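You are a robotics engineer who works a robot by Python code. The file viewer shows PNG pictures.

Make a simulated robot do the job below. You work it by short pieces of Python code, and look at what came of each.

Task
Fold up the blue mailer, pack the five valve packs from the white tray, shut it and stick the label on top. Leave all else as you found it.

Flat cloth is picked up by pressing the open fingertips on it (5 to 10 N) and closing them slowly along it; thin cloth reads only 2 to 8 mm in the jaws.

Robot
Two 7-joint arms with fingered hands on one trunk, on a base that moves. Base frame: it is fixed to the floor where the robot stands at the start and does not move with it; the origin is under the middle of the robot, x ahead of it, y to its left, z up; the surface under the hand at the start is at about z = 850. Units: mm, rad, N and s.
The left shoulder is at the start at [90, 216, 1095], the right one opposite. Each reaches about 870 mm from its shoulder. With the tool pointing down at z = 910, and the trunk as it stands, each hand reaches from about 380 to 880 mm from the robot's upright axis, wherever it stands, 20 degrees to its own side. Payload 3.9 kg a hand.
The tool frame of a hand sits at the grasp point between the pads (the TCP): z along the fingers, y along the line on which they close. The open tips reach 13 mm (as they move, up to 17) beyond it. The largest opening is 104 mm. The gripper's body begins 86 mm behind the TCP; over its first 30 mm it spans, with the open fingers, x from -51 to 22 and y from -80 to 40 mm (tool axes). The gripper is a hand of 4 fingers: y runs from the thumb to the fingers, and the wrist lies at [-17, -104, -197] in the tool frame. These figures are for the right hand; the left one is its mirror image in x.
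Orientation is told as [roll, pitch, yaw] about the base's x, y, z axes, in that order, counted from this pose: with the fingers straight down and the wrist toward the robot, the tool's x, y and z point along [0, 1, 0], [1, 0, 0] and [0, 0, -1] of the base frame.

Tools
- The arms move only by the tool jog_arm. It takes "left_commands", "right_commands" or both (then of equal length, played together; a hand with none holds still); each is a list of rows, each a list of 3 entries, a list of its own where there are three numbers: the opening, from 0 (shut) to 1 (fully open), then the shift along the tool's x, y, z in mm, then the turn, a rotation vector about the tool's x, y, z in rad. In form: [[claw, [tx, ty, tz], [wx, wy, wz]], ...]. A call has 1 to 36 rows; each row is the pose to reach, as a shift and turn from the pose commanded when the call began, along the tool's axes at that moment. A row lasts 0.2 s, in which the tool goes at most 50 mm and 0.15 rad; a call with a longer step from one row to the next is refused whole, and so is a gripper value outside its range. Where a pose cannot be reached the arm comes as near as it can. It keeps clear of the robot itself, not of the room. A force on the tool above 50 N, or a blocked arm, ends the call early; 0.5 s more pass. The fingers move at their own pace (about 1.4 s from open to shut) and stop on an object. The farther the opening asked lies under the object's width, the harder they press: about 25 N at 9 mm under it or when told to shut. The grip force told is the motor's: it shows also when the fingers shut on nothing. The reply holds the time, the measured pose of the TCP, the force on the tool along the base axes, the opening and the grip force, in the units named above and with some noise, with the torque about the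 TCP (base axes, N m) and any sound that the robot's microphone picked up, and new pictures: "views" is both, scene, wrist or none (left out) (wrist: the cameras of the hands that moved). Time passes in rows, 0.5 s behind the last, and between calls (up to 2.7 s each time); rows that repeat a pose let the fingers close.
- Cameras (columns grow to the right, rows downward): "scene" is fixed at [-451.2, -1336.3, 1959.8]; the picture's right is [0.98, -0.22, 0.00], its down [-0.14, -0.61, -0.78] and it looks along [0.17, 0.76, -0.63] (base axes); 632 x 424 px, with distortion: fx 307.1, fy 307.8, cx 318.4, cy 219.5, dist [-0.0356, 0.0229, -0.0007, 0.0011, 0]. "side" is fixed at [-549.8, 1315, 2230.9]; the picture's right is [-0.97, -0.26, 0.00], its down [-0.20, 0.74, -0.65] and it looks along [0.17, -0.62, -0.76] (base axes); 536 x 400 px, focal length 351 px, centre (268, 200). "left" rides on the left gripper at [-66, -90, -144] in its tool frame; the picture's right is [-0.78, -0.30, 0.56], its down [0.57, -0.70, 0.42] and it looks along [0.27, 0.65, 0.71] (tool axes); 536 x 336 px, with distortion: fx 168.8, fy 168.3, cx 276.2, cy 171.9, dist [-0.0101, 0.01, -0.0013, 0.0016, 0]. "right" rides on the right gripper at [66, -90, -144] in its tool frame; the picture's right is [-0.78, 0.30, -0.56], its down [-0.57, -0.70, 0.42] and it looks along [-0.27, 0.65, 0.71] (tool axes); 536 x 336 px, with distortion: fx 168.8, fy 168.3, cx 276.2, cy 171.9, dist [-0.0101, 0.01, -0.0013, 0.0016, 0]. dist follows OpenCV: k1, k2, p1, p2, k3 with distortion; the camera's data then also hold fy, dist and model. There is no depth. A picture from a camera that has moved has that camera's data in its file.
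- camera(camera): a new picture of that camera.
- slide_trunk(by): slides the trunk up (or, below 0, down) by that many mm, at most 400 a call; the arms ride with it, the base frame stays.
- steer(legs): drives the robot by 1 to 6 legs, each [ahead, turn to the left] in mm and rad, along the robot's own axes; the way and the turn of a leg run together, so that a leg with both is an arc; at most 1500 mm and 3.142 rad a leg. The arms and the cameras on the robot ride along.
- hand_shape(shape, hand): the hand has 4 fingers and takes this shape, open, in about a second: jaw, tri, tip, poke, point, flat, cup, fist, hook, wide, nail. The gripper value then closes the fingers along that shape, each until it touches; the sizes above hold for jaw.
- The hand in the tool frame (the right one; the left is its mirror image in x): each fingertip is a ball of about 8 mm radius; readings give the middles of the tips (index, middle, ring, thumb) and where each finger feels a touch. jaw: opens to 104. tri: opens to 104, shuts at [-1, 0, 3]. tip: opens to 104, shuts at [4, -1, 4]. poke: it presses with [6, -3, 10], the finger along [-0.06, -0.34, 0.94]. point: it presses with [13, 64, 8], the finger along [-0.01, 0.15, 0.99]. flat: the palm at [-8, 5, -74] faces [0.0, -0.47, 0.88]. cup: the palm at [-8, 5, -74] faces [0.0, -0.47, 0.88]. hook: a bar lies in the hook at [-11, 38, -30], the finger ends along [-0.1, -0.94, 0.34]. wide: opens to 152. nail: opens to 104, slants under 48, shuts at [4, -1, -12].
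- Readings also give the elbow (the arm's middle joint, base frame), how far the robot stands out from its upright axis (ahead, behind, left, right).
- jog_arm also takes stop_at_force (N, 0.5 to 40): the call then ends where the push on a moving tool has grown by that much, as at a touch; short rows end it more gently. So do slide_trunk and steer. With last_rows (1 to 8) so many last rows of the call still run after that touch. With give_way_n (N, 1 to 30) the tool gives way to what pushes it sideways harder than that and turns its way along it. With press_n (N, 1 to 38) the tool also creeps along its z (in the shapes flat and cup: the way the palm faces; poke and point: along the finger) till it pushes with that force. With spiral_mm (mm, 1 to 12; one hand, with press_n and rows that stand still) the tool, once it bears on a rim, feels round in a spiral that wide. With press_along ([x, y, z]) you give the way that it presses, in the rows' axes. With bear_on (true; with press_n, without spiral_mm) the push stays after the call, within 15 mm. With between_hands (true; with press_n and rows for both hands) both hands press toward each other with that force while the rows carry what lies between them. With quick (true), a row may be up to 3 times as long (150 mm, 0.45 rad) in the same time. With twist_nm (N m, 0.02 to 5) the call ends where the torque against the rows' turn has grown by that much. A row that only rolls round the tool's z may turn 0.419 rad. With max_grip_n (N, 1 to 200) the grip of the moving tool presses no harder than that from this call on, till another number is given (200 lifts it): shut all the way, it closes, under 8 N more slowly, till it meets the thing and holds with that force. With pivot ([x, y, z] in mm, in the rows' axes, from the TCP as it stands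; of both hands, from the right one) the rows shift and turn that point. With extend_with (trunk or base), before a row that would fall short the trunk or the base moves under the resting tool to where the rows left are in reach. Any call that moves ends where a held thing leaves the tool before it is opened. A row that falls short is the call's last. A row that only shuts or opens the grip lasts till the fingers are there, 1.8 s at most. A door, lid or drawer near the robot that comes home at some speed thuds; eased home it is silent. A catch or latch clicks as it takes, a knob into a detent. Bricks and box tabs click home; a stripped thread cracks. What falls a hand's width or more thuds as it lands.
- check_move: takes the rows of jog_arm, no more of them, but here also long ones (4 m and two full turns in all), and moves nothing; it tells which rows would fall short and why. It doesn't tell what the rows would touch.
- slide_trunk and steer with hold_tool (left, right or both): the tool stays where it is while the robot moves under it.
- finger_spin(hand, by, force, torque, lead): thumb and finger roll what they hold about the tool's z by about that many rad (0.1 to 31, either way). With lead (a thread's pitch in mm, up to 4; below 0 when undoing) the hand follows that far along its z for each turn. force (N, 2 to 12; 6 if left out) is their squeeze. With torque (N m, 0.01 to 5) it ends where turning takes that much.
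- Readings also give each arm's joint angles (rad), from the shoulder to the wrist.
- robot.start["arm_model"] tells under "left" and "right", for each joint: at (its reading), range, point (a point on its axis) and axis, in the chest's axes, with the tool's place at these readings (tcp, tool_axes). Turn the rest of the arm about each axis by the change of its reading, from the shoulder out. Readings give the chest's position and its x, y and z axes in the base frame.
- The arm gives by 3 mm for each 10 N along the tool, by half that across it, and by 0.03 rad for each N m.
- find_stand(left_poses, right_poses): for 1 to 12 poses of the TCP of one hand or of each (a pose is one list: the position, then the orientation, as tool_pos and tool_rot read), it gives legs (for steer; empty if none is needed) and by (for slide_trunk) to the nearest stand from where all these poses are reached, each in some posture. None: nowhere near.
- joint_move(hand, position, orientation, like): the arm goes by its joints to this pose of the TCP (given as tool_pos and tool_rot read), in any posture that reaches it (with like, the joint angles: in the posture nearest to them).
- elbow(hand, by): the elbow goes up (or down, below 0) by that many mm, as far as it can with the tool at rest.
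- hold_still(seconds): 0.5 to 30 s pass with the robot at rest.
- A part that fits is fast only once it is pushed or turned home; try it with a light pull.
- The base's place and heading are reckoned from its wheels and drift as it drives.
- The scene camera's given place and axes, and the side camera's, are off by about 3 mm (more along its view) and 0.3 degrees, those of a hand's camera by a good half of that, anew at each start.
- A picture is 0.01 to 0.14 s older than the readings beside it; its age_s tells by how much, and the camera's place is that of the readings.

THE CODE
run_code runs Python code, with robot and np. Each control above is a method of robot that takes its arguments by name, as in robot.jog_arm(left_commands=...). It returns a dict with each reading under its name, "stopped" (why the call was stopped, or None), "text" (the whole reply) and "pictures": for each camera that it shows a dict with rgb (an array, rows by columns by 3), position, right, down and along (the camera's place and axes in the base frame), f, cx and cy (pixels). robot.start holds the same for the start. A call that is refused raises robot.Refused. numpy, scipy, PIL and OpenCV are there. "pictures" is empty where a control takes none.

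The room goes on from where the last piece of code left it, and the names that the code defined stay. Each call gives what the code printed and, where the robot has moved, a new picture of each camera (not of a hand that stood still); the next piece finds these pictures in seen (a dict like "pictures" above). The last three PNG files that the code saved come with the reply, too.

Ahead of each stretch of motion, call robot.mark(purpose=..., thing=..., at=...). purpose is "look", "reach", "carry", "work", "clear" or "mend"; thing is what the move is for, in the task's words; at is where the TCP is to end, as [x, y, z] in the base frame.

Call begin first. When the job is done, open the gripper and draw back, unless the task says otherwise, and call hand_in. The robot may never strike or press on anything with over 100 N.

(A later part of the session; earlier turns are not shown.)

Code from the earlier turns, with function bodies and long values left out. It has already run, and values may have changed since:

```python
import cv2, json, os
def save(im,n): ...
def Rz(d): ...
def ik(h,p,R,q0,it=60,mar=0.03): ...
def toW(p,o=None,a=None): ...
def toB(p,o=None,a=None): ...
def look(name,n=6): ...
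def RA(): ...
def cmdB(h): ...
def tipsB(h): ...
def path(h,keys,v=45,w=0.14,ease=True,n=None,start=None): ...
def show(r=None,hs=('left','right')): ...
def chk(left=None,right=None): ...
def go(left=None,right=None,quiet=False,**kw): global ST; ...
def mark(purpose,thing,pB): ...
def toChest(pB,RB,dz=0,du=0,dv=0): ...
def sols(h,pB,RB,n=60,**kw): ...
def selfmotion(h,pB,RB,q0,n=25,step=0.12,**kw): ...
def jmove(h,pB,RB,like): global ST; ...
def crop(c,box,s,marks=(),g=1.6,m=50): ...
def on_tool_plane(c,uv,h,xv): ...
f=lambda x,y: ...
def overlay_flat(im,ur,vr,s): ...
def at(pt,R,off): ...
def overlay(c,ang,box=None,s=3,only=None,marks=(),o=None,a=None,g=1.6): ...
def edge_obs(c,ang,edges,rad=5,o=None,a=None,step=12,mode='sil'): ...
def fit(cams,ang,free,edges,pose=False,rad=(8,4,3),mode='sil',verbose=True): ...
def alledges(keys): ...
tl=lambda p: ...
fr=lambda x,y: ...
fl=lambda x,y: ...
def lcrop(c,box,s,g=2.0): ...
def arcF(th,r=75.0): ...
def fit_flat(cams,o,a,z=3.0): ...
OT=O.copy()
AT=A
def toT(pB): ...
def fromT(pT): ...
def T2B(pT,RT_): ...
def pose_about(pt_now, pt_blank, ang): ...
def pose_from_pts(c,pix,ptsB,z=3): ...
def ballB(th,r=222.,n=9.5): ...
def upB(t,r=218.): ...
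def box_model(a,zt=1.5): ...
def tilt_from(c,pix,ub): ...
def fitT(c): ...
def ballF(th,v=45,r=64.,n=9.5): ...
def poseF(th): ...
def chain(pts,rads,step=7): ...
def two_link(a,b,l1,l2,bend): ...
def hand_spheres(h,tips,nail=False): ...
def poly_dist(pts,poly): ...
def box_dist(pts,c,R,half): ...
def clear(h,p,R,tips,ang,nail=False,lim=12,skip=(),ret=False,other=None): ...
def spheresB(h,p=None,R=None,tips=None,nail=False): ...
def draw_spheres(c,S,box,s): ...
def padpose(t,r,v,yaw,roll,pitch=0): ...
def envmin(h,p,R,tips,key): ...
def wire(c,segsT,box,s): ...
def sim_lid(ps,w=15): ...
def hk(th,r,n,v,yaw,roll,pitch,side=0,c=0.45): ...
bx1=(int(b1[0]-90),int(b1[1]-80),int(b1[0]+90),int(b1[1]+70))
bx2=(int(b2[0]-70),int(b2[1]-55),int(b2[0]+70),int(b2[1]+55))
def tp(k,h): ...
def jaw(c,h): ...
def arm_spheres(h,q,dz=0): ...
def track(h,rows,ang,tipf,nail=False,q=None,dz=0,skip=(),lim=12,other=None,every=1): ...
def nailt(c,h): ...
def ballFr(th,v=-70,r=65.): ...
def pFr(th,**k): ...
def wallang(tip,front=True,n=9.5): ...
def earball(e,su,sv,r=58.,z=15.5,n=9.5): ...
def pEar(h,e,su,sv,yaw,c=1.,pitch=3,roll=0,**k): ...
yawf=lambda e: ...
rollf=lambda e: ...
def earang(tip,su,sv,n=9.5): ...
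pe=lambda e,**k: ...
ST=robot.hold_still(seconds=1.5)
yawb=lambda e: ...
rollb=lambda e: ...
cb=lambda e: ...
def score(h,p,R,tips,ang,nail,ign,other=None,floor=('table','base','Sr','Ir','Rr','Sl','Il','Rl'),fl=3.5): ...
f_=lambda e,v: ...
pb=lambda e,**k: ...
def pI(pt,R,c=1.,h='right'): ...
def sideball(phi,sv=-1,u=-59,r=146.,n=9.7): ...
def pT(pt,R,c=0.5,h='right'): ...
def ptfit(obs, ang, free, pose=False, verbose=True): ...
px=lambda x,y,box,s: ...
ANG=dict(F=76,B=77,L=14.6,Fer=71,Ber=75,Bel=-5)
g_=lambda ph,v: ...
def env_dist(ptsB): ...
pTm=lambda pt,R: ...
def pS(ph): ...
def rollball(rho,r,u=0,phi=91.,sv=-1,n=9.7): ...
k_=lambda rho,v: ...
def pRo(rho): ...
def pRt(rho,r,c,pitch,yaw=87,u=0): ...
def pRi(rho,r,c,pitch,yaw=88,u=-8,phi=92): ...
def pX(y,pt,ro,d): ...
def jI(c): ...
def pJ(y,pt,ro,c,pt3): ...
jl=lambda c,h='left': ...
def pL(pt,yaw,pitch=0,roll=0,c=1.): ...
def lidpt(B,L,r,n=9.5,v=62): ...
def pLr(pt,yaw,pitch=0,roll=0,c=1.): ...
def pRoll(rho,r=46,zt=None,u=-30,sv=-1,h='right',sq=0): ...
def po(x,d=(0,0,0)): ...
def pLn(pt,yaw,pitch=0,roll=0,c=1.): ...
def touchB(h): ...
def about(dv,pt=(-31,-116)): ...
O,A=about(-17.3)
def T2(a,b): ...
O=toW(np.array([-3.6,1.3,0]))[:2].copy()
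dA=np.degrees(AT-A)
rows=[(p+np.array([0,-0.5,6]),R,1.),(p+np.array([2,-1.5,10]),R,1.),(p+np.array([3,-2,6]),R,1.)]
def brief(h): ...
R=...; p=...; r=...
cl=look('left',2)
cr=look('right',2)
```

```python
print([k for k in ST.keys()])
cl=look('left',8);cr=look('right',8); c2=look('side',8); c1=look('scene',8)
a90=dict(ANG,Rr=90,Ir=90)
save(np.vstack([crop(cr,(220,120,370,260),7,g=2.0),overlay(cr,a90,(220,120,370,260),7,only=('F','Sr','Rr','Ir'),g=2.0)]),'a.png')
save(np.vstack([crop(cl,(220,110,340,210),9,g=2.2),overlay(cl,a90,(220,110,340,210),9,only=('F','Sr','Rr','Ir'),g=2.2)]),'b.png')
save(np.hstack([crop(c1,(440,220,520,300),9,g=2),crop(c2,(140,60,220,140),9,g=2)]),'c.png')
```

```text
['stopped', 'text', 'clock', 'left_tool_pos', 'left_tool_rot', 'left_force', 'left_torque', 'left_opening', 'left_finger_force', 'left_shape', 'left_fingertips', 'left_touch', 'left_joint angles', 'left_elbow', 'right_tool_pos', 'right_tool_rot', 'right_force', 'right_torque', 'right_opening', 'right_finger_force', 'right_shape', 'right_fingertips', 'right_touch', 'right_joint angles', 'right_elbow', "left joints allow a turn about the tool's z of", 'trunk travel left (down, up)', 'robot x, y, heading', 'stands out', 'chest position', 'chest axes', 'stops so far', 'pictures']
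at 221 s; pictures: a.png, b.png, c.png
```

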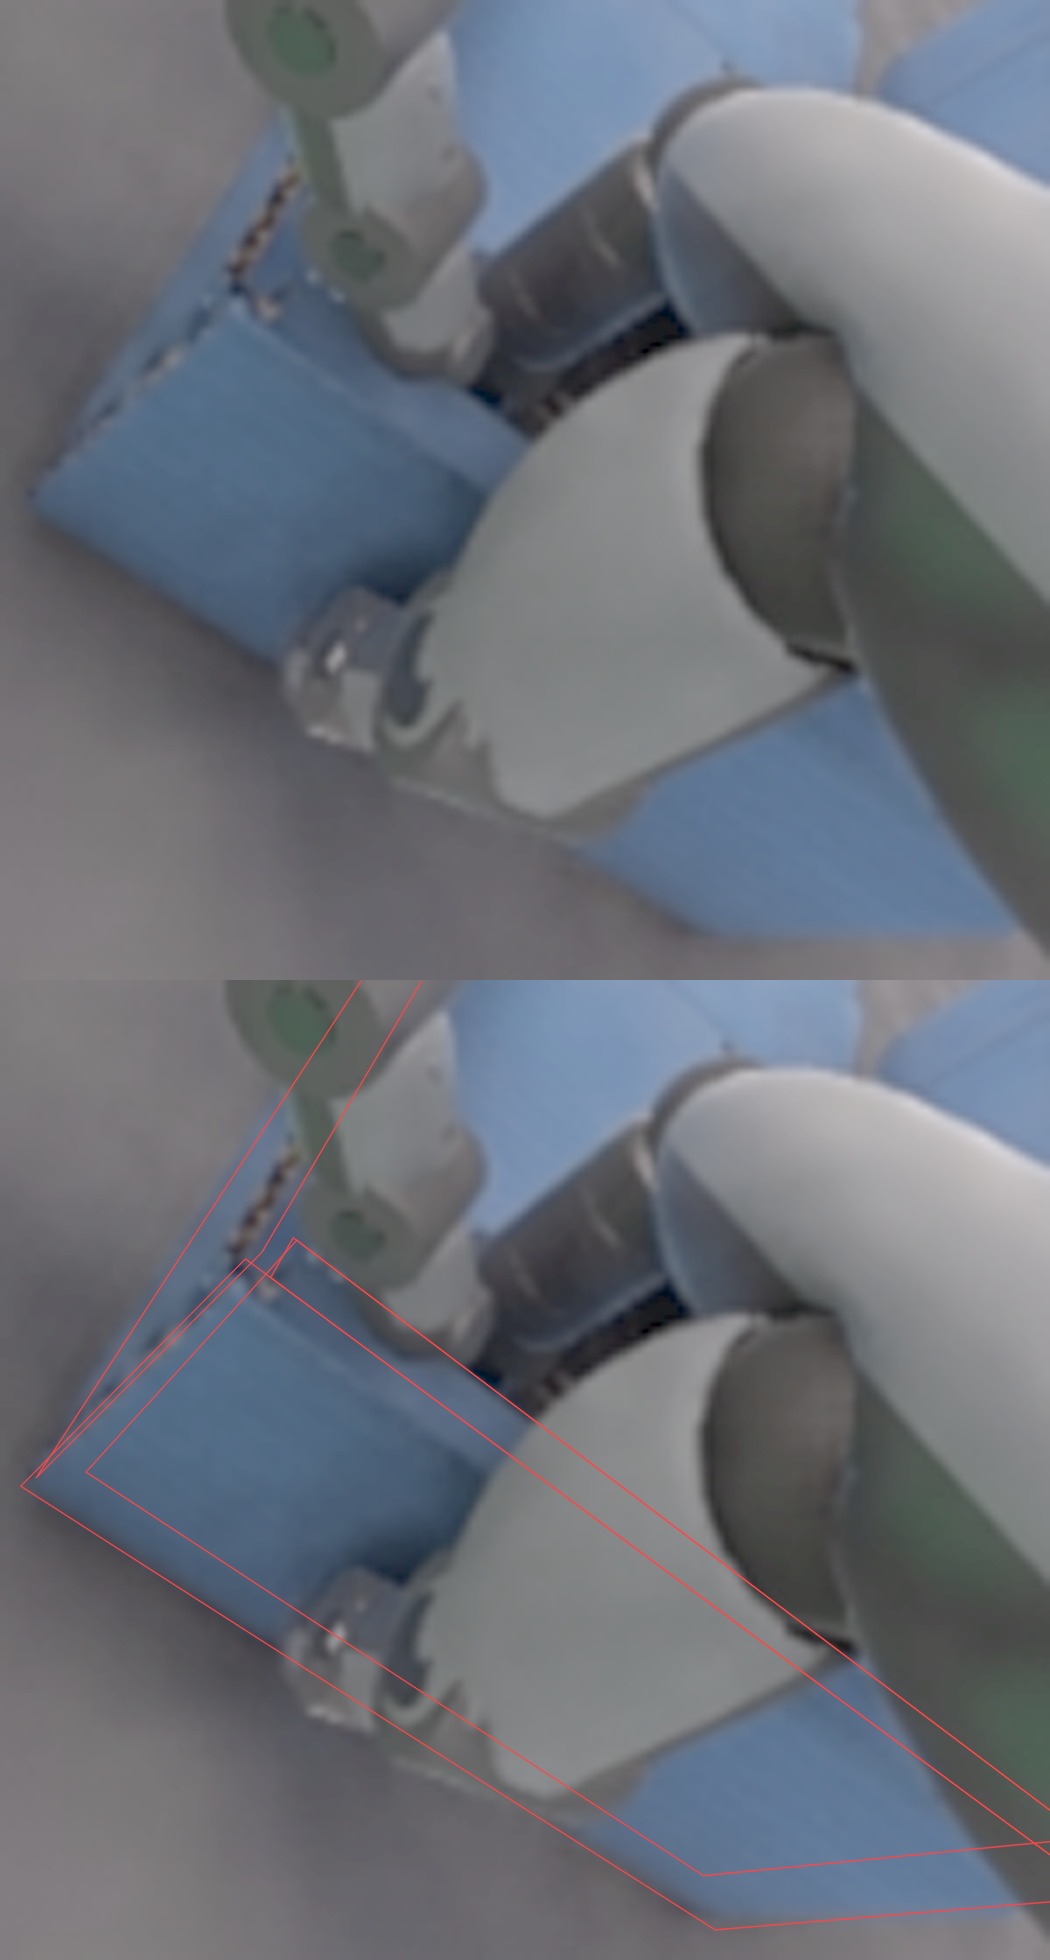

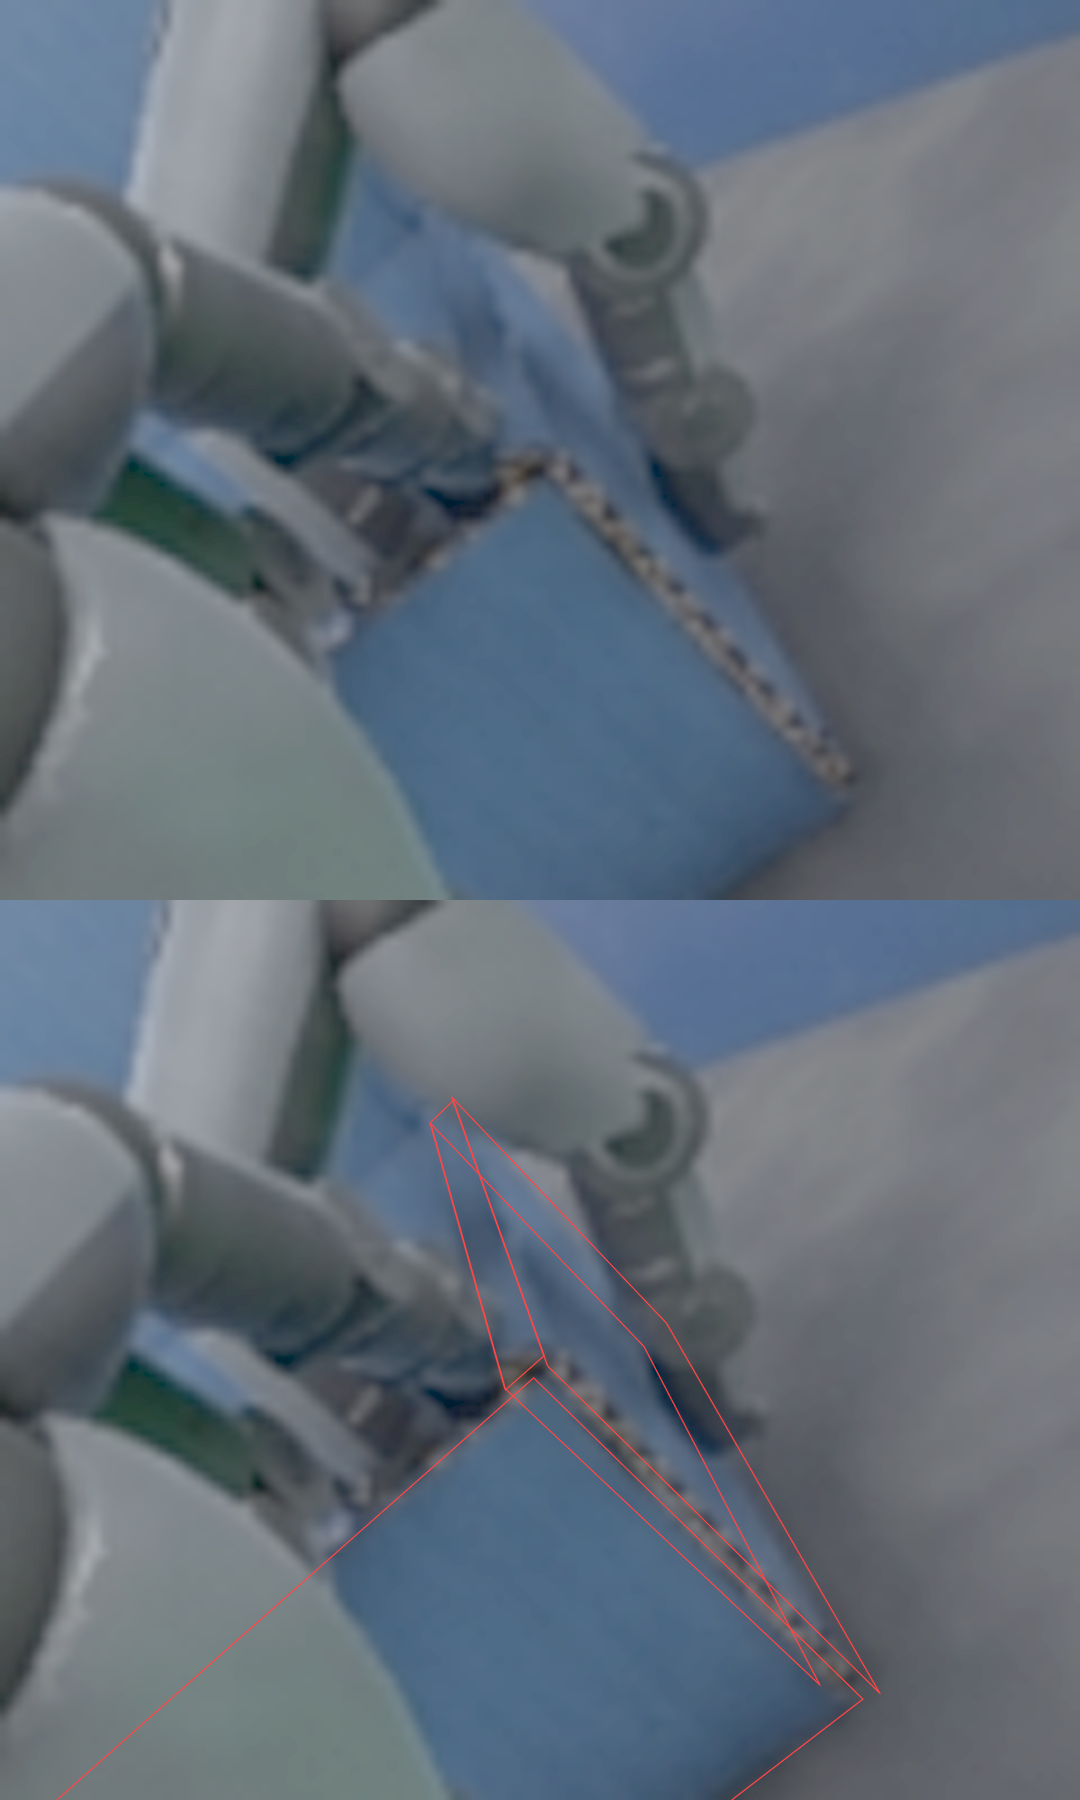

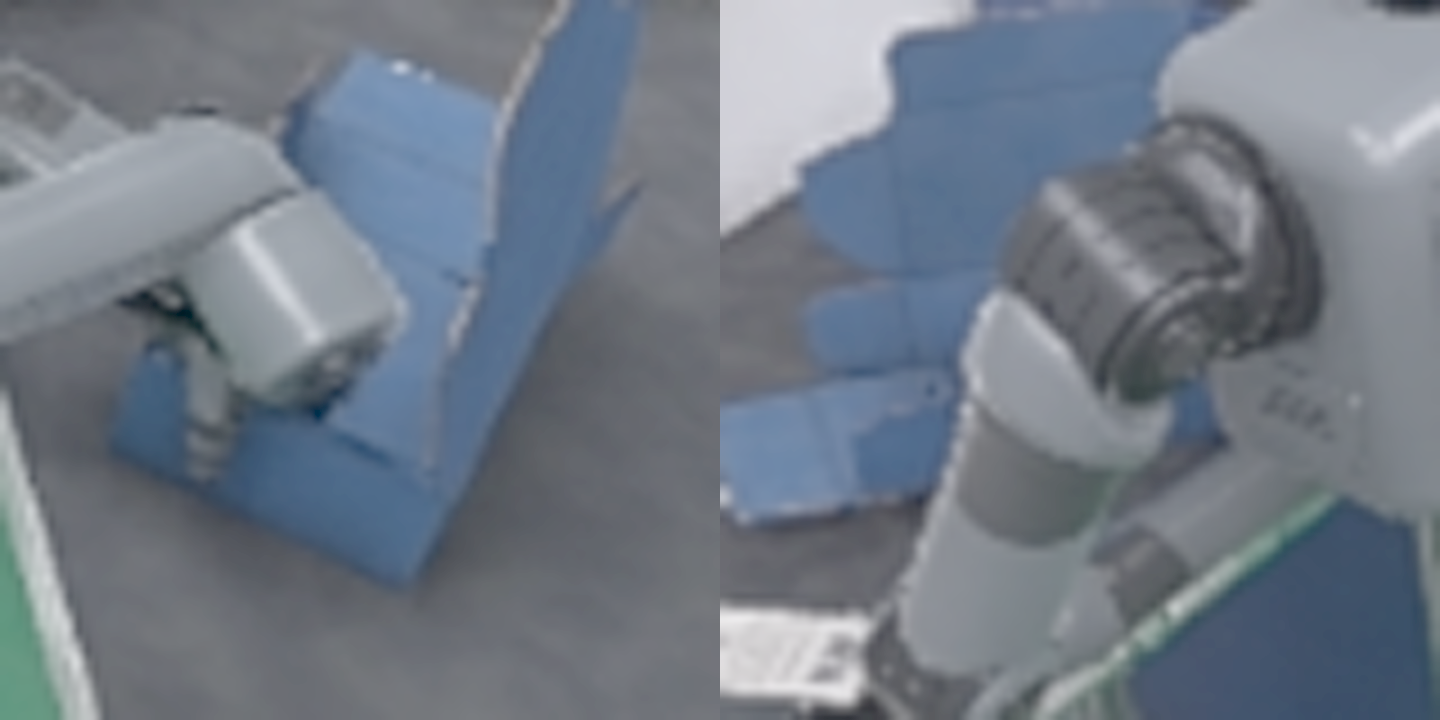

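```python
p,R=cmdB('left'); pr,Rr_=cmdB('right')
L=[(p+np.array([-0.3*k,-0.3*k,-3.5*k]),R,1.) for k in (1,2,3)]
Rw=[(pr+np.array([0,0,-1.7*k]),Rr_,0.) for k in (1,2,3)]
mark('work','blue mailer, top of the right wall',L[-1][0])
r=go(L,Rw)
print(touchB('left'))
cl=look('left',4);cr=look('right',4)
save(np.vstack([crop(cl,(230,120,340,200),10,g=2.2),crop(cr,(230,120,340,200),10,g=2)]),'b.png')
```

```text
left pos [-116.74  -97.35   52.8 ] rpy [  2.92 -23.95  -5.34] cmd [-117.74  -95.04   35.56] F [-2.13  4.58 23.9 ] T [-0.67, -1.62, 0.19] open 104.1 grip 0.0
   tips [[-58.7, -116.5, 78.6], [-138.3, -86.4, 93.4], [-143.8, -67.0, 100.5], [-171.0, -92.3, 27.7]] q [0.41, 0.384, -1.436, 1.799, -0.569, -0.929, 1.257] elbow [-526.24  175.76  204.2 ]
right pos [ -30.61 -117.27   29.1 ] rpy [-0.57  0.17 90.57] cmd [ -28.  -117.2   29.7] F [ 2.84 -5.78 11.8 ] T [-0.03, -0.0, 0.07] open 9.1 grip 15.5
   tips [[-38.4, -106.3, 25.2], [-20.0, -106.3, 25.6], [-0.3, -106.0, 30.3], [-30.8, -126.8, 27.0]] q [-0.068, 0.724, -0.288, 2.028, 1.002, -1.122, -0.586] elbow [-248.37 -481.83  233.4 ]
  > left_touch: [[-17.0, 69.9, 2.8], -, -, -]
  > right_touch: [[8.3, 4.6, 3.9], [-10.9, 5.2, 3.6], [-29.7, 4.8, -0.3], [0.2, -6.1, 1.4]]
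  > left joints allow a turn about the tool's z of: [2.094, -1.047]
  > right joints allow a turn about the tool's z of: [1.396, -3.142]
  > heard: click, click
[[-53.2, -120.2, 77.8], None, None, None]
at 222 s; pictures: scene, left, side, b.png
```

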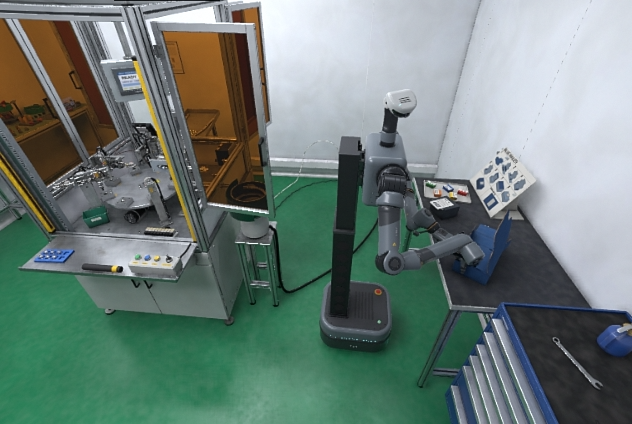

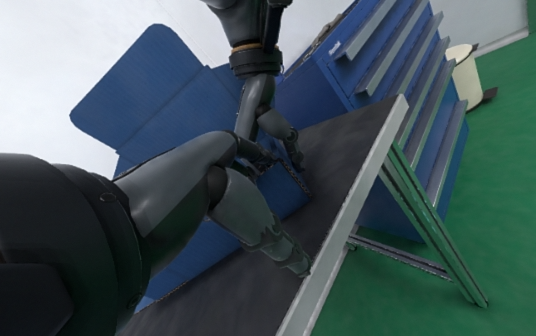

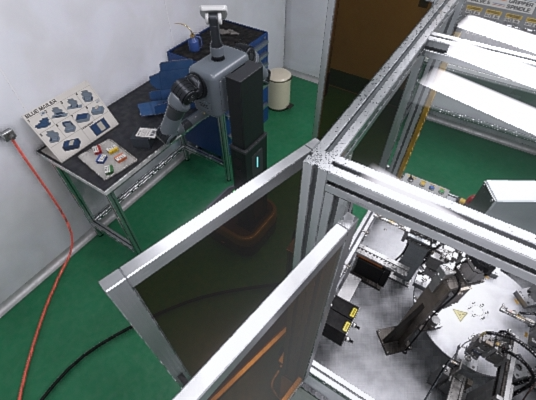

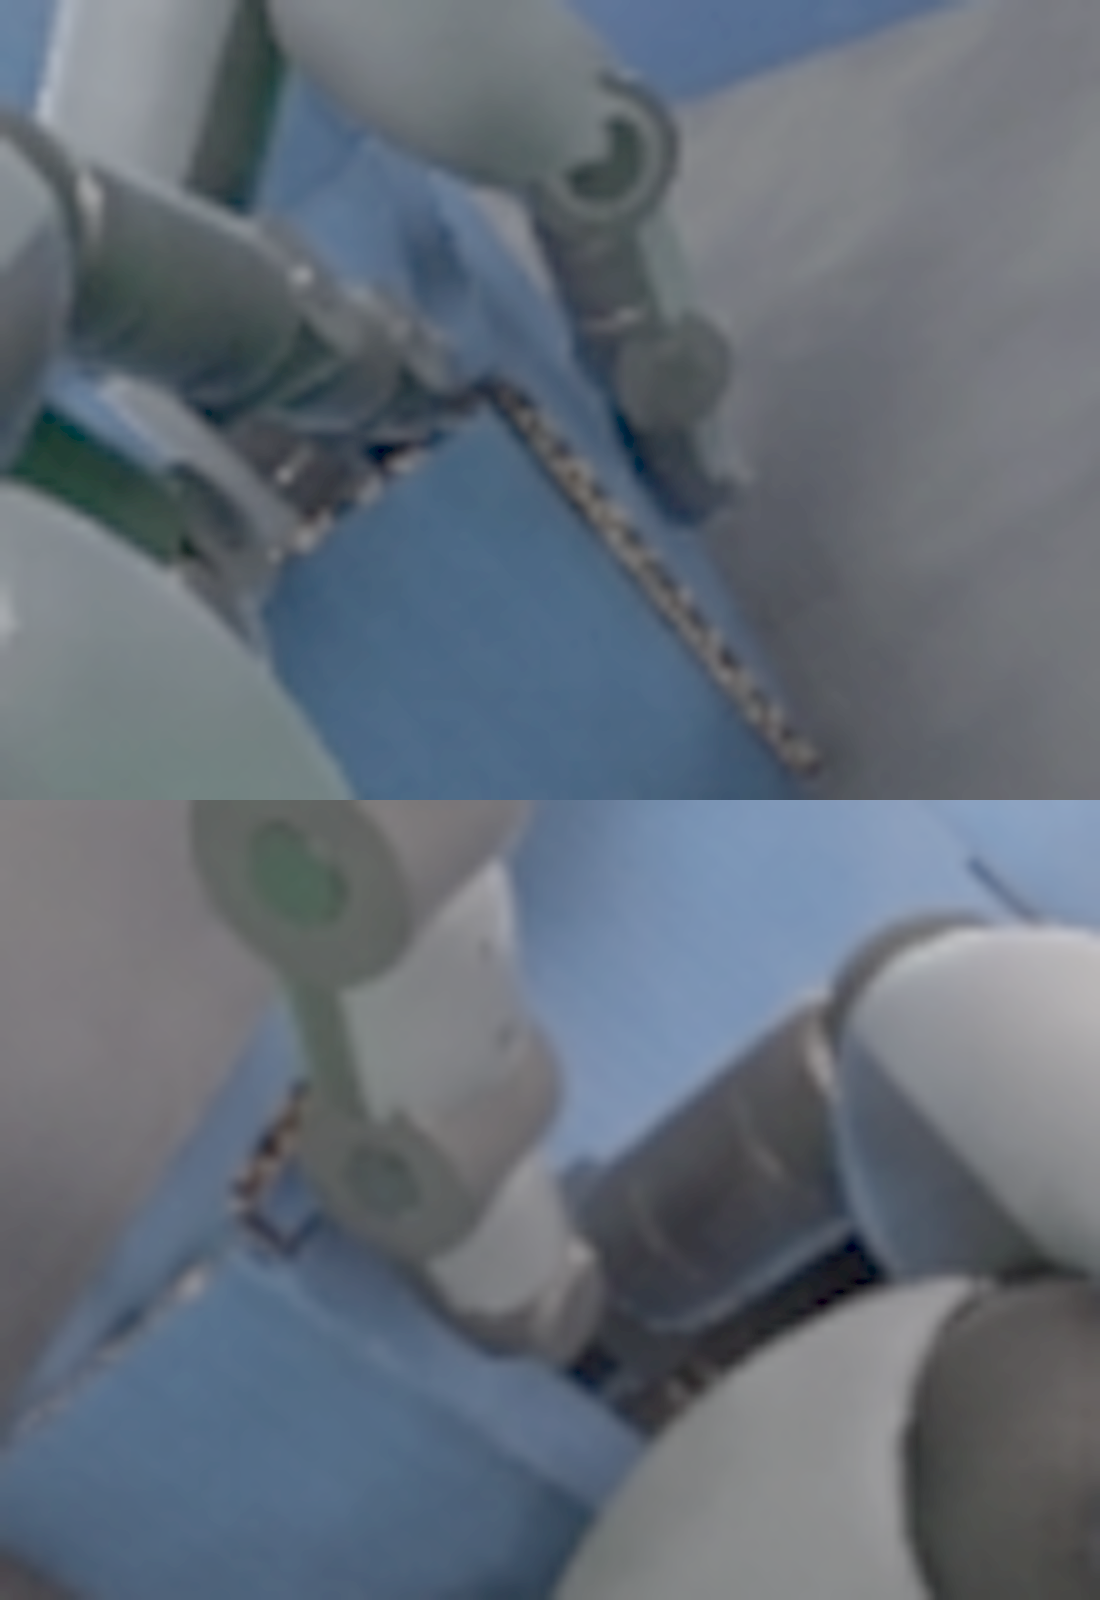

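```python
ST=robot.hold_still(seconds=1.5); print([l for l in ST['text'].split('\n') if 'heard' in l])
p,R=cmdB('left'); pr,Rr_=cmdB('right')
L=[(p+np.array(d,float),R,1.) for d in ([0,0,8],[1,0,20],[3,0,34],[3,2,50],[0,8,66],[-4,14,74])]
Rw=[(pr+np.array([-1.5,-0.5,z]),Rr_,0.) for z in (0,0,0,1,2.5,3.5)]
mark('clear','blue mailer, top of the right wall',L[-1][0])
r=go(L,Rw)
cl=look('left',4);cr=look('right',4)
save(np.vstack([crop(cl,(230,140,340,220),10,g=2.2),crop(cr,(230,120,340,200),10,g=2)]),'b.png')
```

```text
[]
left pos [-122.07  -79.98  111.  ] rpy [  4.18 -19.77  -5.86] cmd [-121.74  -81.04  109.56] F [ 0.29  0.53 -0.7 ] T [-0.01, -0.02, 0.0] open 99.4 grip 0.1
   tips [[-68.1, -97.1, 126.5], [-140.7, -70.2, 153.3], [-145.6, -51.0, 161.3], [-178.0, -74.3, 90.0]] q [0.476, 0.426, -1.386, 2.021, -0.346, -1.119, 1.073] elbow [-512.43  195.18  218.3 ]
right pos [ -30.48 -116.61   28.5 ] rpy [-0.11  0.06 90.63] cmd [ -29.5 -117.7   33.2] F [-0.65  0.63  4.4 ] T [0.0, 0.0, 0.15] open 8.7 grip 16.0
   tips [[-38.4, -104.1, 25.7], [-20.3, -104.6, 25.1], [-0.8, -104.8, 29.9], [-30.4, -126.0, 26.2]] q [-0.072, 0.726, -0.288, 2.037, 1.005, -1.126, -0.581] elbow [-248.3  -481.25  232.4 ]
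  > right_touch: [[7.9, 6.1, 3.1], [-10.8, 6.5, 4.0], [-29.2, 6.3, -1.0], [0.5, -2.9, 1.9]]
  > left joints allow a turn about the tool's z of: [1.571, -1.047]
  > right joints allow a turn about the tool's z of: [1.047, -2.967]
at 227 s; pictures: scene, left, side, b.png
```

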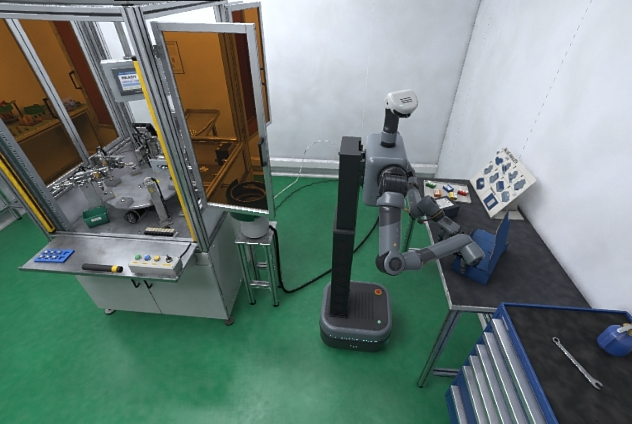

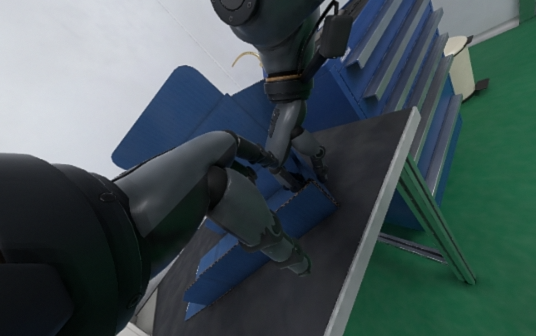

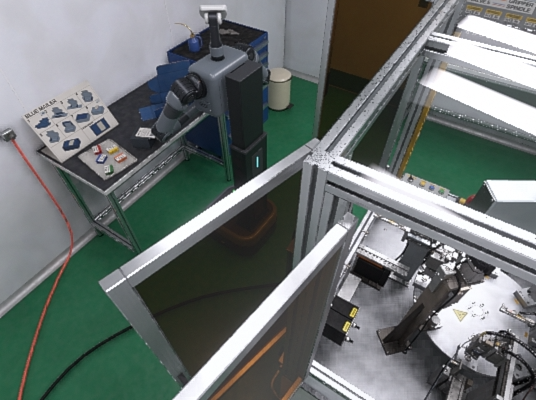

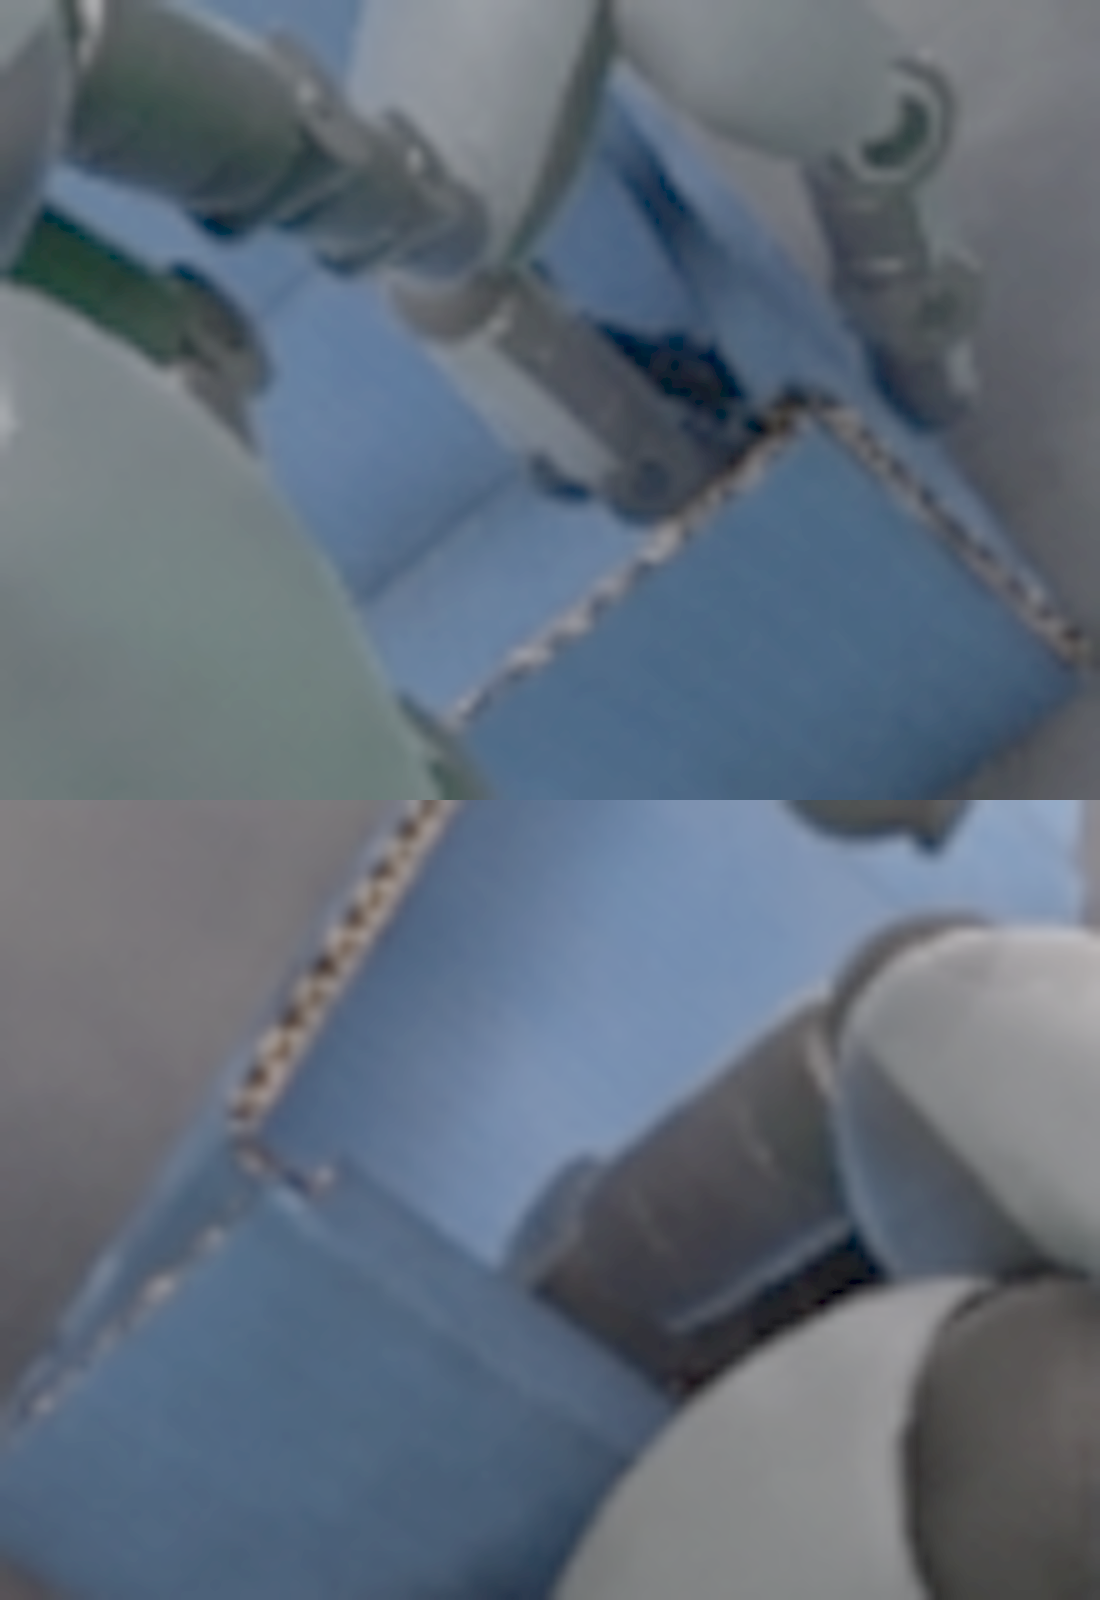

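```python
print(O,np.degrees(A),OT,np.degrees(AT),dA if 'dA' in globals() else None, toT(np.zeros(3)))
print(robot.start['arm_model']['left'])
```

```text
[ 533.01 -477.84] -51.952805838399655 [ 560.43 -426.32] -17.44422719321114 34.508578645188514 [-10.71 -57.36   0.  ]
{'at': [1.75371, 0.7922, -1.09013, 1.45264, -1.86349, 1.55998, -2.12616], 'range': [[-1.15192, 2.96706], [-0.40143, 2.56563], [-2.56563, 2.56563], [0.03491, 2.51327], [-2.86234, 2.86234], [-2.00713, 2.00713], [-3.00197, 3.00197]], 'point': [[69.8, 153.7, 0.1], [90.0, 216.0, 23.2], [165.2, 251.1, 48.6], [350.4, 306.0, 116.2], [421.5, 228.4, 157.5], [478.9, -0.9, 197.6], [512.0, -0.9, 153.7]], 'axis': [[0.0, -0.9554, -0.2954], [-0.182, -0.2905, 0.9394], [-0.8666, -0.4041, -0.2928], [0.3762, -0.1434, -0.9154], [-0.4277, 0.8495, -0.3089], [0.6784, 0.5275, 0.5114], [-0.6019, -0.0001, 0.7985]], 'slides': [False, False, False, False, False, False, False], 'tcp': [583.4, -17.7, 1.1], 'tool_axes': [[-0.0003, 1.0, -0.0001], [1.0, 0.0003, 0.0002], [0.0002, -0.0001, -1.0]], '_ax': array([[ 0.  , -0.96, -0.3 ],
       [-0.18, -0.29,  0.94],
       [-0.87, -0.4 , -0.29],
       [ 0.38, -0.14, -0.92],
       [-0.43,  0.85, -0.31],
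       [ 0.68,  0.53,  0.51],
       [-0.6 , -0.  ,  0.8 ]]), '_pt': array([[ 69.8, 153.7,   0.1],
       [ 90. , 216. ,  23.2],
       [165.2, 251.1,  48.6],
       [350.4, 306. , 116.2],
       [421.5, 228.4, 157.5],
       [478.9,  -0.9, 197.6],
       [512. ,  -0.9, 153.7]]), '_at': array([ 1.75,  0.79, -1.09,  1.45, -1.86,  1.56, -2.13]), '_rg': array([[-1.15,  2.97],
       [-0.4 ,  2.57],
       [-2.57,  2.57],
       [ 0.03,  2.51],
       [-2.86,  2.86],
       [-2.01,  2.01],
       [-3.  ,  3.  ]])}
at 227 s; pictures: none, as the robot has not moved
```

```python
def frameT(cu,cv,th): return toW(np.array([cu,cv,0.]),OT,AT)[:2], AT+np.radians(th)
def setB(o,a):
    global O,A,dA
    O=np.array(o,float); A=float(a); dA=np.degrees(AT-A)
O_1,A_1=O.copy(),A
ANG=dict(F=90,B=90,L=15,Fer=90,Ber=90,Sr=90,Rr=88,Ir=92,Bel=-5)
O_2,A_2=frameT(-45,-30,25)
pR_B,RR_B=cmdB('right')
setB(O_2,A_2)
oth=spheresB('right',pR_B,RR_B)
an=dict(ANG,L=-8)
for nm,su in (('Bel',1),('Fel',-1)):
    out=[]
    for z in (30,45):
      for yaw in range(-120,61,20):
        for pitch in (10,-10,-25):
            for roll in (-25,-10,10,25):
                sc=[]
                for e in (0,30,60,100,145):
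                    p,R,c=pEar('left',e,su,1,yaw,pitch=pitch,roll=roll,z=z,r=58)
                    a=dict(an); a[nm]=e
                    if nm=='Fel': a['Bel']=73
                    sc.append(score('left',p,R,nailt(1,'left'),a,True,[('index_tip',nm)],other=oth))
                m=min(sc); out.append((m[0],m[1],z,yaw,pitch,roll,[round(s[0]) for s in sc]))
    out.sort(reverse=True); print(nm)
    for o_ in out[:14]: print(o_)
setB(O_1,A_1)
```

```text
Bel
(0.2, 'index/Bel', 45, -40, -10, -25, [3, 6, 7, 6, 0])
(0.0, 'index/Bel', 45, -40, -10, -10, [0, 2, 3, 3, 1])
(-0.4, 'index/Bel', 45, -60, -10, -10, [2, 3, 3, 2, 0])
(-1.4, 'index/Bel', 45, 60, 10, -10, [-1, 2, 4, 5, 3])
(-3.9, 'thumb_tip/Fel', 45, -20, 10, -25, [6, 8, 6, -1, -4])
(-4.0, 'index/Bel', 45, -20, 10, -10, [5, 5, 4, -1, -4])
(-4.7, 'thumb/dispenser', 45, -80, -10, 10, [-5, -3, -1, 1, 2])
(-4.9, 'index/Bel', 30, 60, 10, -10, [-5, -1, 3, 5, 3])
(-5.1, 'thumb/Fel', 30, -20, 10, -10, [4, 5, 4, -5, -4])
(-5.5, 'index/Bel', 45, 60, 10, -25, [-6, -1, 4, 6, 8])
(-5.6, 'thumb_tip/F', 45, 0, -10, -10, [-4, -4, -1, 3, -6])
(-5.7, 'thumb_tip/Il', 30, -40, -10, -10, [-6, -6, -6, -6, -6])
(-5.7, 'thumb_tip/Il', 30, -60, -10, -10, [-4, -5, -6, -6, -6])
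(-5.7, 'index/Bel', 45, -40, 10, -10, [5, 4, 2, -2, -6])
Fel
(0.8, 'index/Fel', 45, -40, -25, -10, [2, 5, 6, 5, 1])
(0.0, 'middle/F', 45, -20, -25, -25, [2, 6, 9, 8, 0])
(-0.3, 'index/Fel', 45, -120, -10, 10, [1, 2, 3, 0, 0])
(-0.9, 'index/Fel', 30, -40, -25, -10, [2, 5, 6, 5, -1])
(-1.3, 'index/Fel', 45, -40, -25, -25, [-1, 4, 7, 7, 6])
(-1.3, 'index/Fel', 30, -40, -25, -25, [-1, 4, 7, 7, 6])
(-1.4, 'index/Fel', 45, -40, -10, -10, [-1, 0, 2, 3, 2])
(-1.4, 'index/Fel', 45, -100, -10, 10, [2, 3, 3, 1, -1])
(-1.4, 'index/Fel', 30, -40, -10, -10, [-1, 0, 2, 3, 2])
(-1.9, 'index/Fel', 45, -20, -10, -25, [-2, 2, 6, 7, 1])
(-1.9, 'index/Fel', 30, -20, -10, -25, [-2, 2, 6, 7, 1])
(-2.4, 'index/Fel', 45, -120, -10, 25, [5, 7, 7, 3, -2])
(-2.5, 'index/Fel', 45, -60, -10, -10, [-2, -1, 1, 3, 3])
(-2.9, 'index/Fel', 45, -80, -10, 10, [3, 3, 2, 0, -3])
at 227 s; pictures: none, as the robot has not moved
```

```python
from scipy.optimize import minimize
setB(O_2,A_2)
ES=[0,25,50,80,110,145]
def earpose(x,e,su): 
    s=e/145; return pEar('left',e,su,1,x[0]+s*x[3],pitch=x[1]+s*x[4],roll=x[2]+s*x[5],z=46,r=58)
def earscore(x,nm,su,base,ret=False):
    out=[]
    for e in ES:
        p,R,c=earpose(x,e,su); a=dict(base); a[nm]=e
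        r=clear('left',p,R,nailt(1,'left'),a,nail=True,lim=25,ret=True,other=oth)
        s=[(d+(10 if (part=='index' and k==nm) else 0),part+'/'+k) for d,part,k in r if not(part=='index_tip' and k==nm)]
        out.append(min(s) if s else (25,''))
    if ret: return out
    v=np.array([o[0] for o in out]); return np.log(np.exp(-v/2).sum())*2+0.01*np.abs(x[3:]).sum()+0.004*abs(x[0]+40)
XE={}
for nm,su,base,x0 in (('Bel',1,dict(ANG,L=-8),[-40,-10,-25,0,0,0]),('Fel',-1,dict(ANG,L=-8,Bel=73),[-40,-20,-15,0,0,0])):
    so=minimize(earscore,x0,args=(nm,su,base),method='Nelder-Mead',options=dict(maxfev=250,initial_simplex=np.vstack([x0,np.array(x0)+np.eye(6)*10])))
    XE[nm]=so.x; print(nm,so.x.round(0),earscore(so.x,nm,su,base,True))
    for e in (0,145):
        p,R,c=earpose(so.x,e,su); print(e,p.round(0)); sols('left',p,R,20)
print('right'); sols('right',pR_B,RR_B,30)
setB(O_1,A_1)
```

```text
Bel [-45.  -6. -23.  -1.  -5.  11.] [(14.5, 'index/Bel'), (15.7, 'index/Bel'), (15.7, 'index/Bel'), (14.7, 'index/Bel'), (12.9, 'index/Bel'), (10.8, 'index/Bel')]
0 [ 53. 225.  38.]
   (-1, -1) mg 0.56 [ 0.72  1.28 -1.59  1.95 -0.46 -0.25  2.2 ] elbow [ -7. 661. 392.]
   (-1, 1) mg 0.01 [-0.22 -0.4   0.03  2.06  0.33 -1.34 -0.46] elbow [-315.  410.  188.]
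   (1, -1) mg 0.19 [ 1.64  0.97 -2.37  2.1   2.66  0.56 -0.3 ] elbow [ 58. 513. 521.]
145 [  4. 125.  35.]
   (-1, -1) mg 0.52 [-0.11  0.33 -0.76  1.99 -0.09 -0.85  0.61] elbow [-219.  568.  175.]
   (1, -1) mg 0.03 [-0.27  0.01 -0.26  1.93 -2.83  0.89  2.93] elbow [-291.  514.  169.]
Fel [-22. -56.  -0. -13.  50. -37.] [(22.4, 'index/Fel'), (21.5, 'index/Fel'), (20.0, 'index/Fel'), (18.5, 'index_tip/Bel'), (18.7, 'index/Fel'), (18.9, 'middle/F')]
0 [-114.  200.   -1.]
   (-1, -1) mg 0.67 [-0.48  0.27 -0.93  1.46 -2.18 -1.15  2.28] elbow [-333.  596.  196.]
   (1, -1) mg 0.50 [-0.66  0.17 -0.96  1.77  0.88  0.99 -1.13] elbow [-392.  583.  217.]
145 [-76. 118.  36.]
   (-1, -1) mg 0.00 [ 1.44  0.65 -2.43  1.95 -0.66 -0.89 -3.  ] elbow [ 59. 444. 441.]
   (1, -1) mg 0.23 [-0.07  0.6  -0.64  1.97 -2.63  0.58 -2.42] elbow [-174.  629.  206.]
right
   (-1, -1) mg 0.52 [ 0.71  0.81 -0.78  1.3   1.72 -1.49 -1.66] elbow [-344. -144.  321.]
   (-1, 1) mg 0.27 [ 1.44 -0.13  2.19  0.88 -1.3  -1.68 -2.64] elbow [-149.   45.  395.]
   (1, -1) mg 0.76 [ 1.05  0.91 -1.6   0.95 -0.75  1.25  0.99] elbow [-311. -160.  387.]
   (1, 1) mg 0.21 [ 1.45 -0.19  2.24  1.3   1.79  1.71  0.13] elbow [-148.   61.  391.]
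at 227 s; pictures: none, as the robot has not moved
```

```python
O_2,A_2=frameT(-45,-35,25)
pR_B=np.array([-30.5,-116.6,31.]); RR_B=cmdB('right')[1]
N=14; s_=np.array([0.5*(1-np.cos(np.pi*(i+1)/N)) for i in range(N)])
w1=toW(pR_B,O_1,A_1); w2=toW(pR_B,O_2,A_2)
FR_=[]; rowsR=[]
for s in s_:
    a=A_1+(A_2-A_1)*s; w=w1+(w2-w1)*s; o=w[:2]-Rz(np.degrees(a))[:2,:2]@pR_B[:2]; FR_.append((o,a))
    rowsR.append((toB(w),Rz(np.degrees(a-A_1))@RR_B,0.))
def conv(row,o_from,a_from,o_to,a_to): return (toB(toW(row[0],o_from,a_from),o_to,a_to),Rz(np.degrees(a_from-a_to))@row[1],row[2])
endL=conv(pLn([-45,95,205],-30,-22,0),O_2,A_2,O_1,A_1)
p,R=cmdB('left')
rowsL=path('left',[(p+[-12,35,45],None,1.),endL],n=N)
qL=np.array(ST['left_joint angles']); qR=np.array(ST['right_joint angles'])
for i,(o,a) in enumerate(FR_):
    rl=conv(rowsL[i],O_1,A_1,o,a); rr=conv(rowsR[i],O_1,A_1,o,a); setB(o,a)
    P,_=box_model(ANG); pts=np.vstack([np.vstack([np.linspace(v[j],v[(j+1)%len(v)],8) for j in range(len(v))]) for v in P.values()])
    ed={k:round(float(v.min())) for k,v in env_dist(pts).items() if k!='table'}
    oth=spheresB('right',rr[0],rr[1])
    qL,e1,_=ik('left',*toChest(rl[0],rl[1]),qL); qR,e2,_=ik('right',*toChest(rr[0],rr[1]),qR)
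    SR=arm_spheres('right',qR); dR=min((poly_dist(SR[:,:3],v)-SR[:,3]).min() for v in P.values())
    print(i,ed,qL.round(1),qR.round(1),round(e1),round(e2),'armR/box',round(dR),'|',clear('left',rl[0],rl[1],nailt(1,'left'),ANG,nail=True,lim=30,other=np.vstack([oth,SR])))
    setB(O_1,A_1)
chk(rowsL,rowsR)
```

```text
0 {'cabinet': 149, 'dispenser': 144, 'sheet': 136} [ 0.5  0.4 -1.4  2.  -0.3 -1.1  1.1] [-0.1  0.7 -0.3  2.   1.  -1.1 -0.6] 0 0 armR/box 37 | index_tip/other:12 index/other:25
1 {'cabinet': 149, 'dispenser': 133, 'sheet': 134} [ 0.5  0.5 -1.3  2.1 -0.3 -1.1  1. ] [-0.   0.7 -0.3  2.   1.1 -1.1 -0.6] 0 0 armR/box 38 | index_tip/other:28
2 {'cabinet': 151, 'dispenser': 117, 'sheet': 131} [ 0.5  0.5 -1.3  2.2 -0.3 -1.2  1. ] [-0.   0.7 -0.3  2.   1.1 -1.2 -0.7] 0 0 armR/box 39 | 
3 {'cabinet': 154, 'dispenser': 98, 'sheet': 125} [ 0.5  0.5 -1.3  2.2 -0.3 -1.2  1. ] [ 0.   0.8 -0.3  1.9  1.2 -1.2 -0.8] 0 0 armR/box 40 | 
4 {'cabinet': 159, 'dispenser': 78, 'sheet': 116} [ 0.5  0.5 -1.3  2.2 -0.3 -1.2  1. ] [ 0.1  0.8 -0.3  1.9  1.3 -1.2 -0.9] 0 0 armR/box 41 | 
5 {'cabinet': 165, 'dispenser': 59, 'sheet': 118} [ 0.4  0.5 -1.3  2.2 -0.3 -1.3  1.1] [ 0.2  0.8 -0.3  1.8  1.3 -1.3 -1. ] 0 0 armR/box 42 | 
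6 {'cabinet': 172, 'dispenser': 44, 'sheet': 136} [ 0.4  0.5 -1.3  2.3 -0.4 -1.4  1.1] [ 0.3  0.8 -0.4  1.7  1.4 -1.4 -1.1] 0 0 armR/box 42 | 
7 {'cabinet': 181, 'dispenser': 34, 'sheet': 165} [ 0.4  0.5 -1.3  2.3 -0.4 -1.4  1.1] [ 0.3  0.7 -0.4  1.6  1.4 -1.4 -1.3] 0 0 armR/box 42 | 
8 {'cabinet': 189, 'dispenser': 38, 'sheet': 198} [ 0.4  0.5 -1.3  2.3 -0.5 -1.5  1.2] [ 0.4  0.7 -0.4  1.5  1.5 -1.5 -1.4] 0 0 armR/box 41 | 
9 {'cabinet': 197, 'dispenser': 40, 'sheet': 228} [ 0.4  0.5 -1.3  2.3 -0.5 -1.5  1.2] [ 0.5  0.7 -0.5  1.5  1.5 -1.5 -1.5] 0 0 armR/box 41 | 
10 {'cabinet': 204, 'dispenser': 41, 'sheet': 248} [ 0.4  0.5 -1.3  2.3 -0.5 -1.6  1.2] [ 0.5  0.7 -0.5  1.4  1.5 -1.6 -1.5] 0 0 armR/box 41 | 
11 {'cabinet': 210, 'dispenser': 39, 'sheet': 262} [ 0.3  0.4 -1.3  2.3 -0.6 -1.6  1.2] [ 0.6  0.7 -0.5  1.3  1.5 -1.6 -1.6] 0 0 armR/box 40 | 
12 {'cabinet': 208, 'dispenser': 37, 'sheet': 271} [ 0.3  0.4 -1.4  2.3 -0.6 -1.7  1.3] [ 0.6  0.7 -0.5  1.3  1.5 -1.6 -1.6] 0 0 armR/box 40 | 
13 {'cabinet': 207, 'dispenser': 37, 'sheet': 274} [ 0.3  0.4 -1.4  2.3 -0.7 -1.7  1.3] [ 0.6  0.7 -0.5  1.3  1.5 -1.6 -1.7] 0 0 armR/box 40 | 
14 rows: every row is in reach
left fingertips at the last pose, as now bent (base frame): [[450.0, -357.0, 1056.0], [389.0, -307.0, 1079.0], [390.0, -287.0, 1085.0], [353.0, -304.0, 1014.0]]
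right fingertips at the last pose, as now bent (base frame): [[483.0, -554.0, 871.0], [501.0, -552.0, 870.0], [520.0, -549.0, 875.0], [493.0, -574.0, 872.0]]
at 227 s; pictures: scene, side
```

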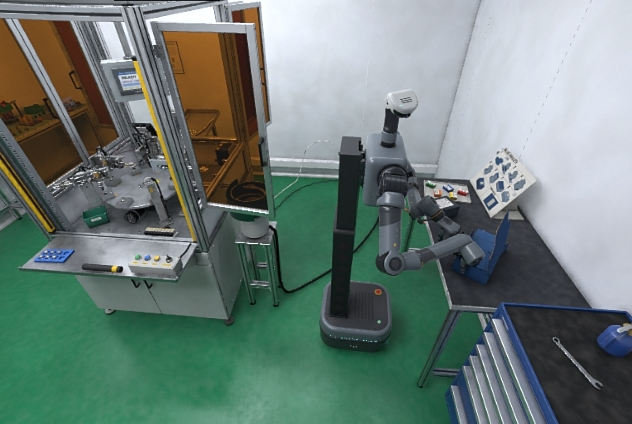

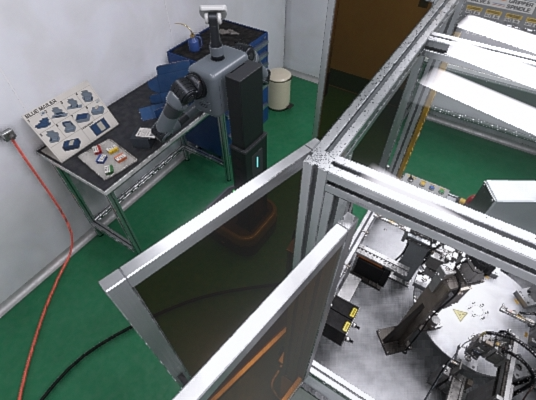

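```python
endL=conv(pLn([-2,75,203],-25,-22,0),O_2,A_2,O_1,A_1)
p,R=cmdB('left')
rowsL=path('left',[(p+[-8,40,48],None,1.),endL],n=N)
for i,(o,a) in enumerate(FR_):
    rl=conv(rowsL[i],O_1,A_1,o,a); rr=conv(rowsR[i],O_1,A_1,o,a); setB(o,a)
    s=clear('left',rl[0],rl[1],nailt(1,'left'),ANG,nail=True,lim=30,other=spheresB('right',rr[0],rr[1]))
    if s: print(i,s)
    setB(O_1,A_1)
mark('carry','blue mailer',rowsR[-1][0])
r=go(rowsL,rowsR,quiet=True)
setB(O_2,A_2); show()
c1=look('scene');c2=look('side');cl=look('left',2);cr=look('right',2)
save(np.hstack([overlay(c1,ANG,bx1,4)[:600],cv2.resize(overlay(c2,ANG,bx2,5),(764,600))]),'a.png')
save(np.vstack([overlay(cl,ANG,None,2),overlay(cr,ANG,None,2)]),'b.png')
```

```text
0 index_tip/other:13 index/other:25
1 index_tip/other:30
left pos [-45.74 110.8  185.5 ] rpy [  0.23 -21.83 -24.8 ] cmd [-47.19 109.31 183.83] F [-0.3   0.75  0.1 ] T [0.0, 0.02, 0.01] open 99.4 grip 0.1
   tips [[-1.2, 77.2, 203.7], [-60.0, 129.5, 226.4], [-57.9, 149.8, 233.0], [-96.1, 133.9, 162.4]] q [0.374, 0.339, -1.267, 2.157, -0.579, -1.728, 1.292] elbow [-102.56  502.98  199.  ]
right pos [ -29.96 -114.03   28.7 ] rpy [ 0.52  0.06 90.02] cmd [ -30.5 -116.6   31. ] F [-2.33  2.93  9.1 ] T [0.1, 0.02, -0.13] open 8.3 grip 16.3
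   tips [[-37.7, -99.3, 25.2], [-19.1, -103.5, 25.6], [-0.2, -106.1, 29.5], [-30.0, -122.4, 27.4]] q [0.59, 0.663, -0.517, 1.286, 1.489, -1.641, -1.648] elbow [-342.02 -112.89  281.3 ]
  > right_touch: [[9.0, 9.4, 3.8], [-9.7, 5.2, 2.1], -, [-1.4, -1.9, 2.2]]
  > left joints allow a turn about the tool's z of: [5.411, -0.698]
  > right joints allow a turn about the tool's z of: [3.316, -1.745]
at 231 s; pictures: scene, right, left, side, a.png, b.png
```

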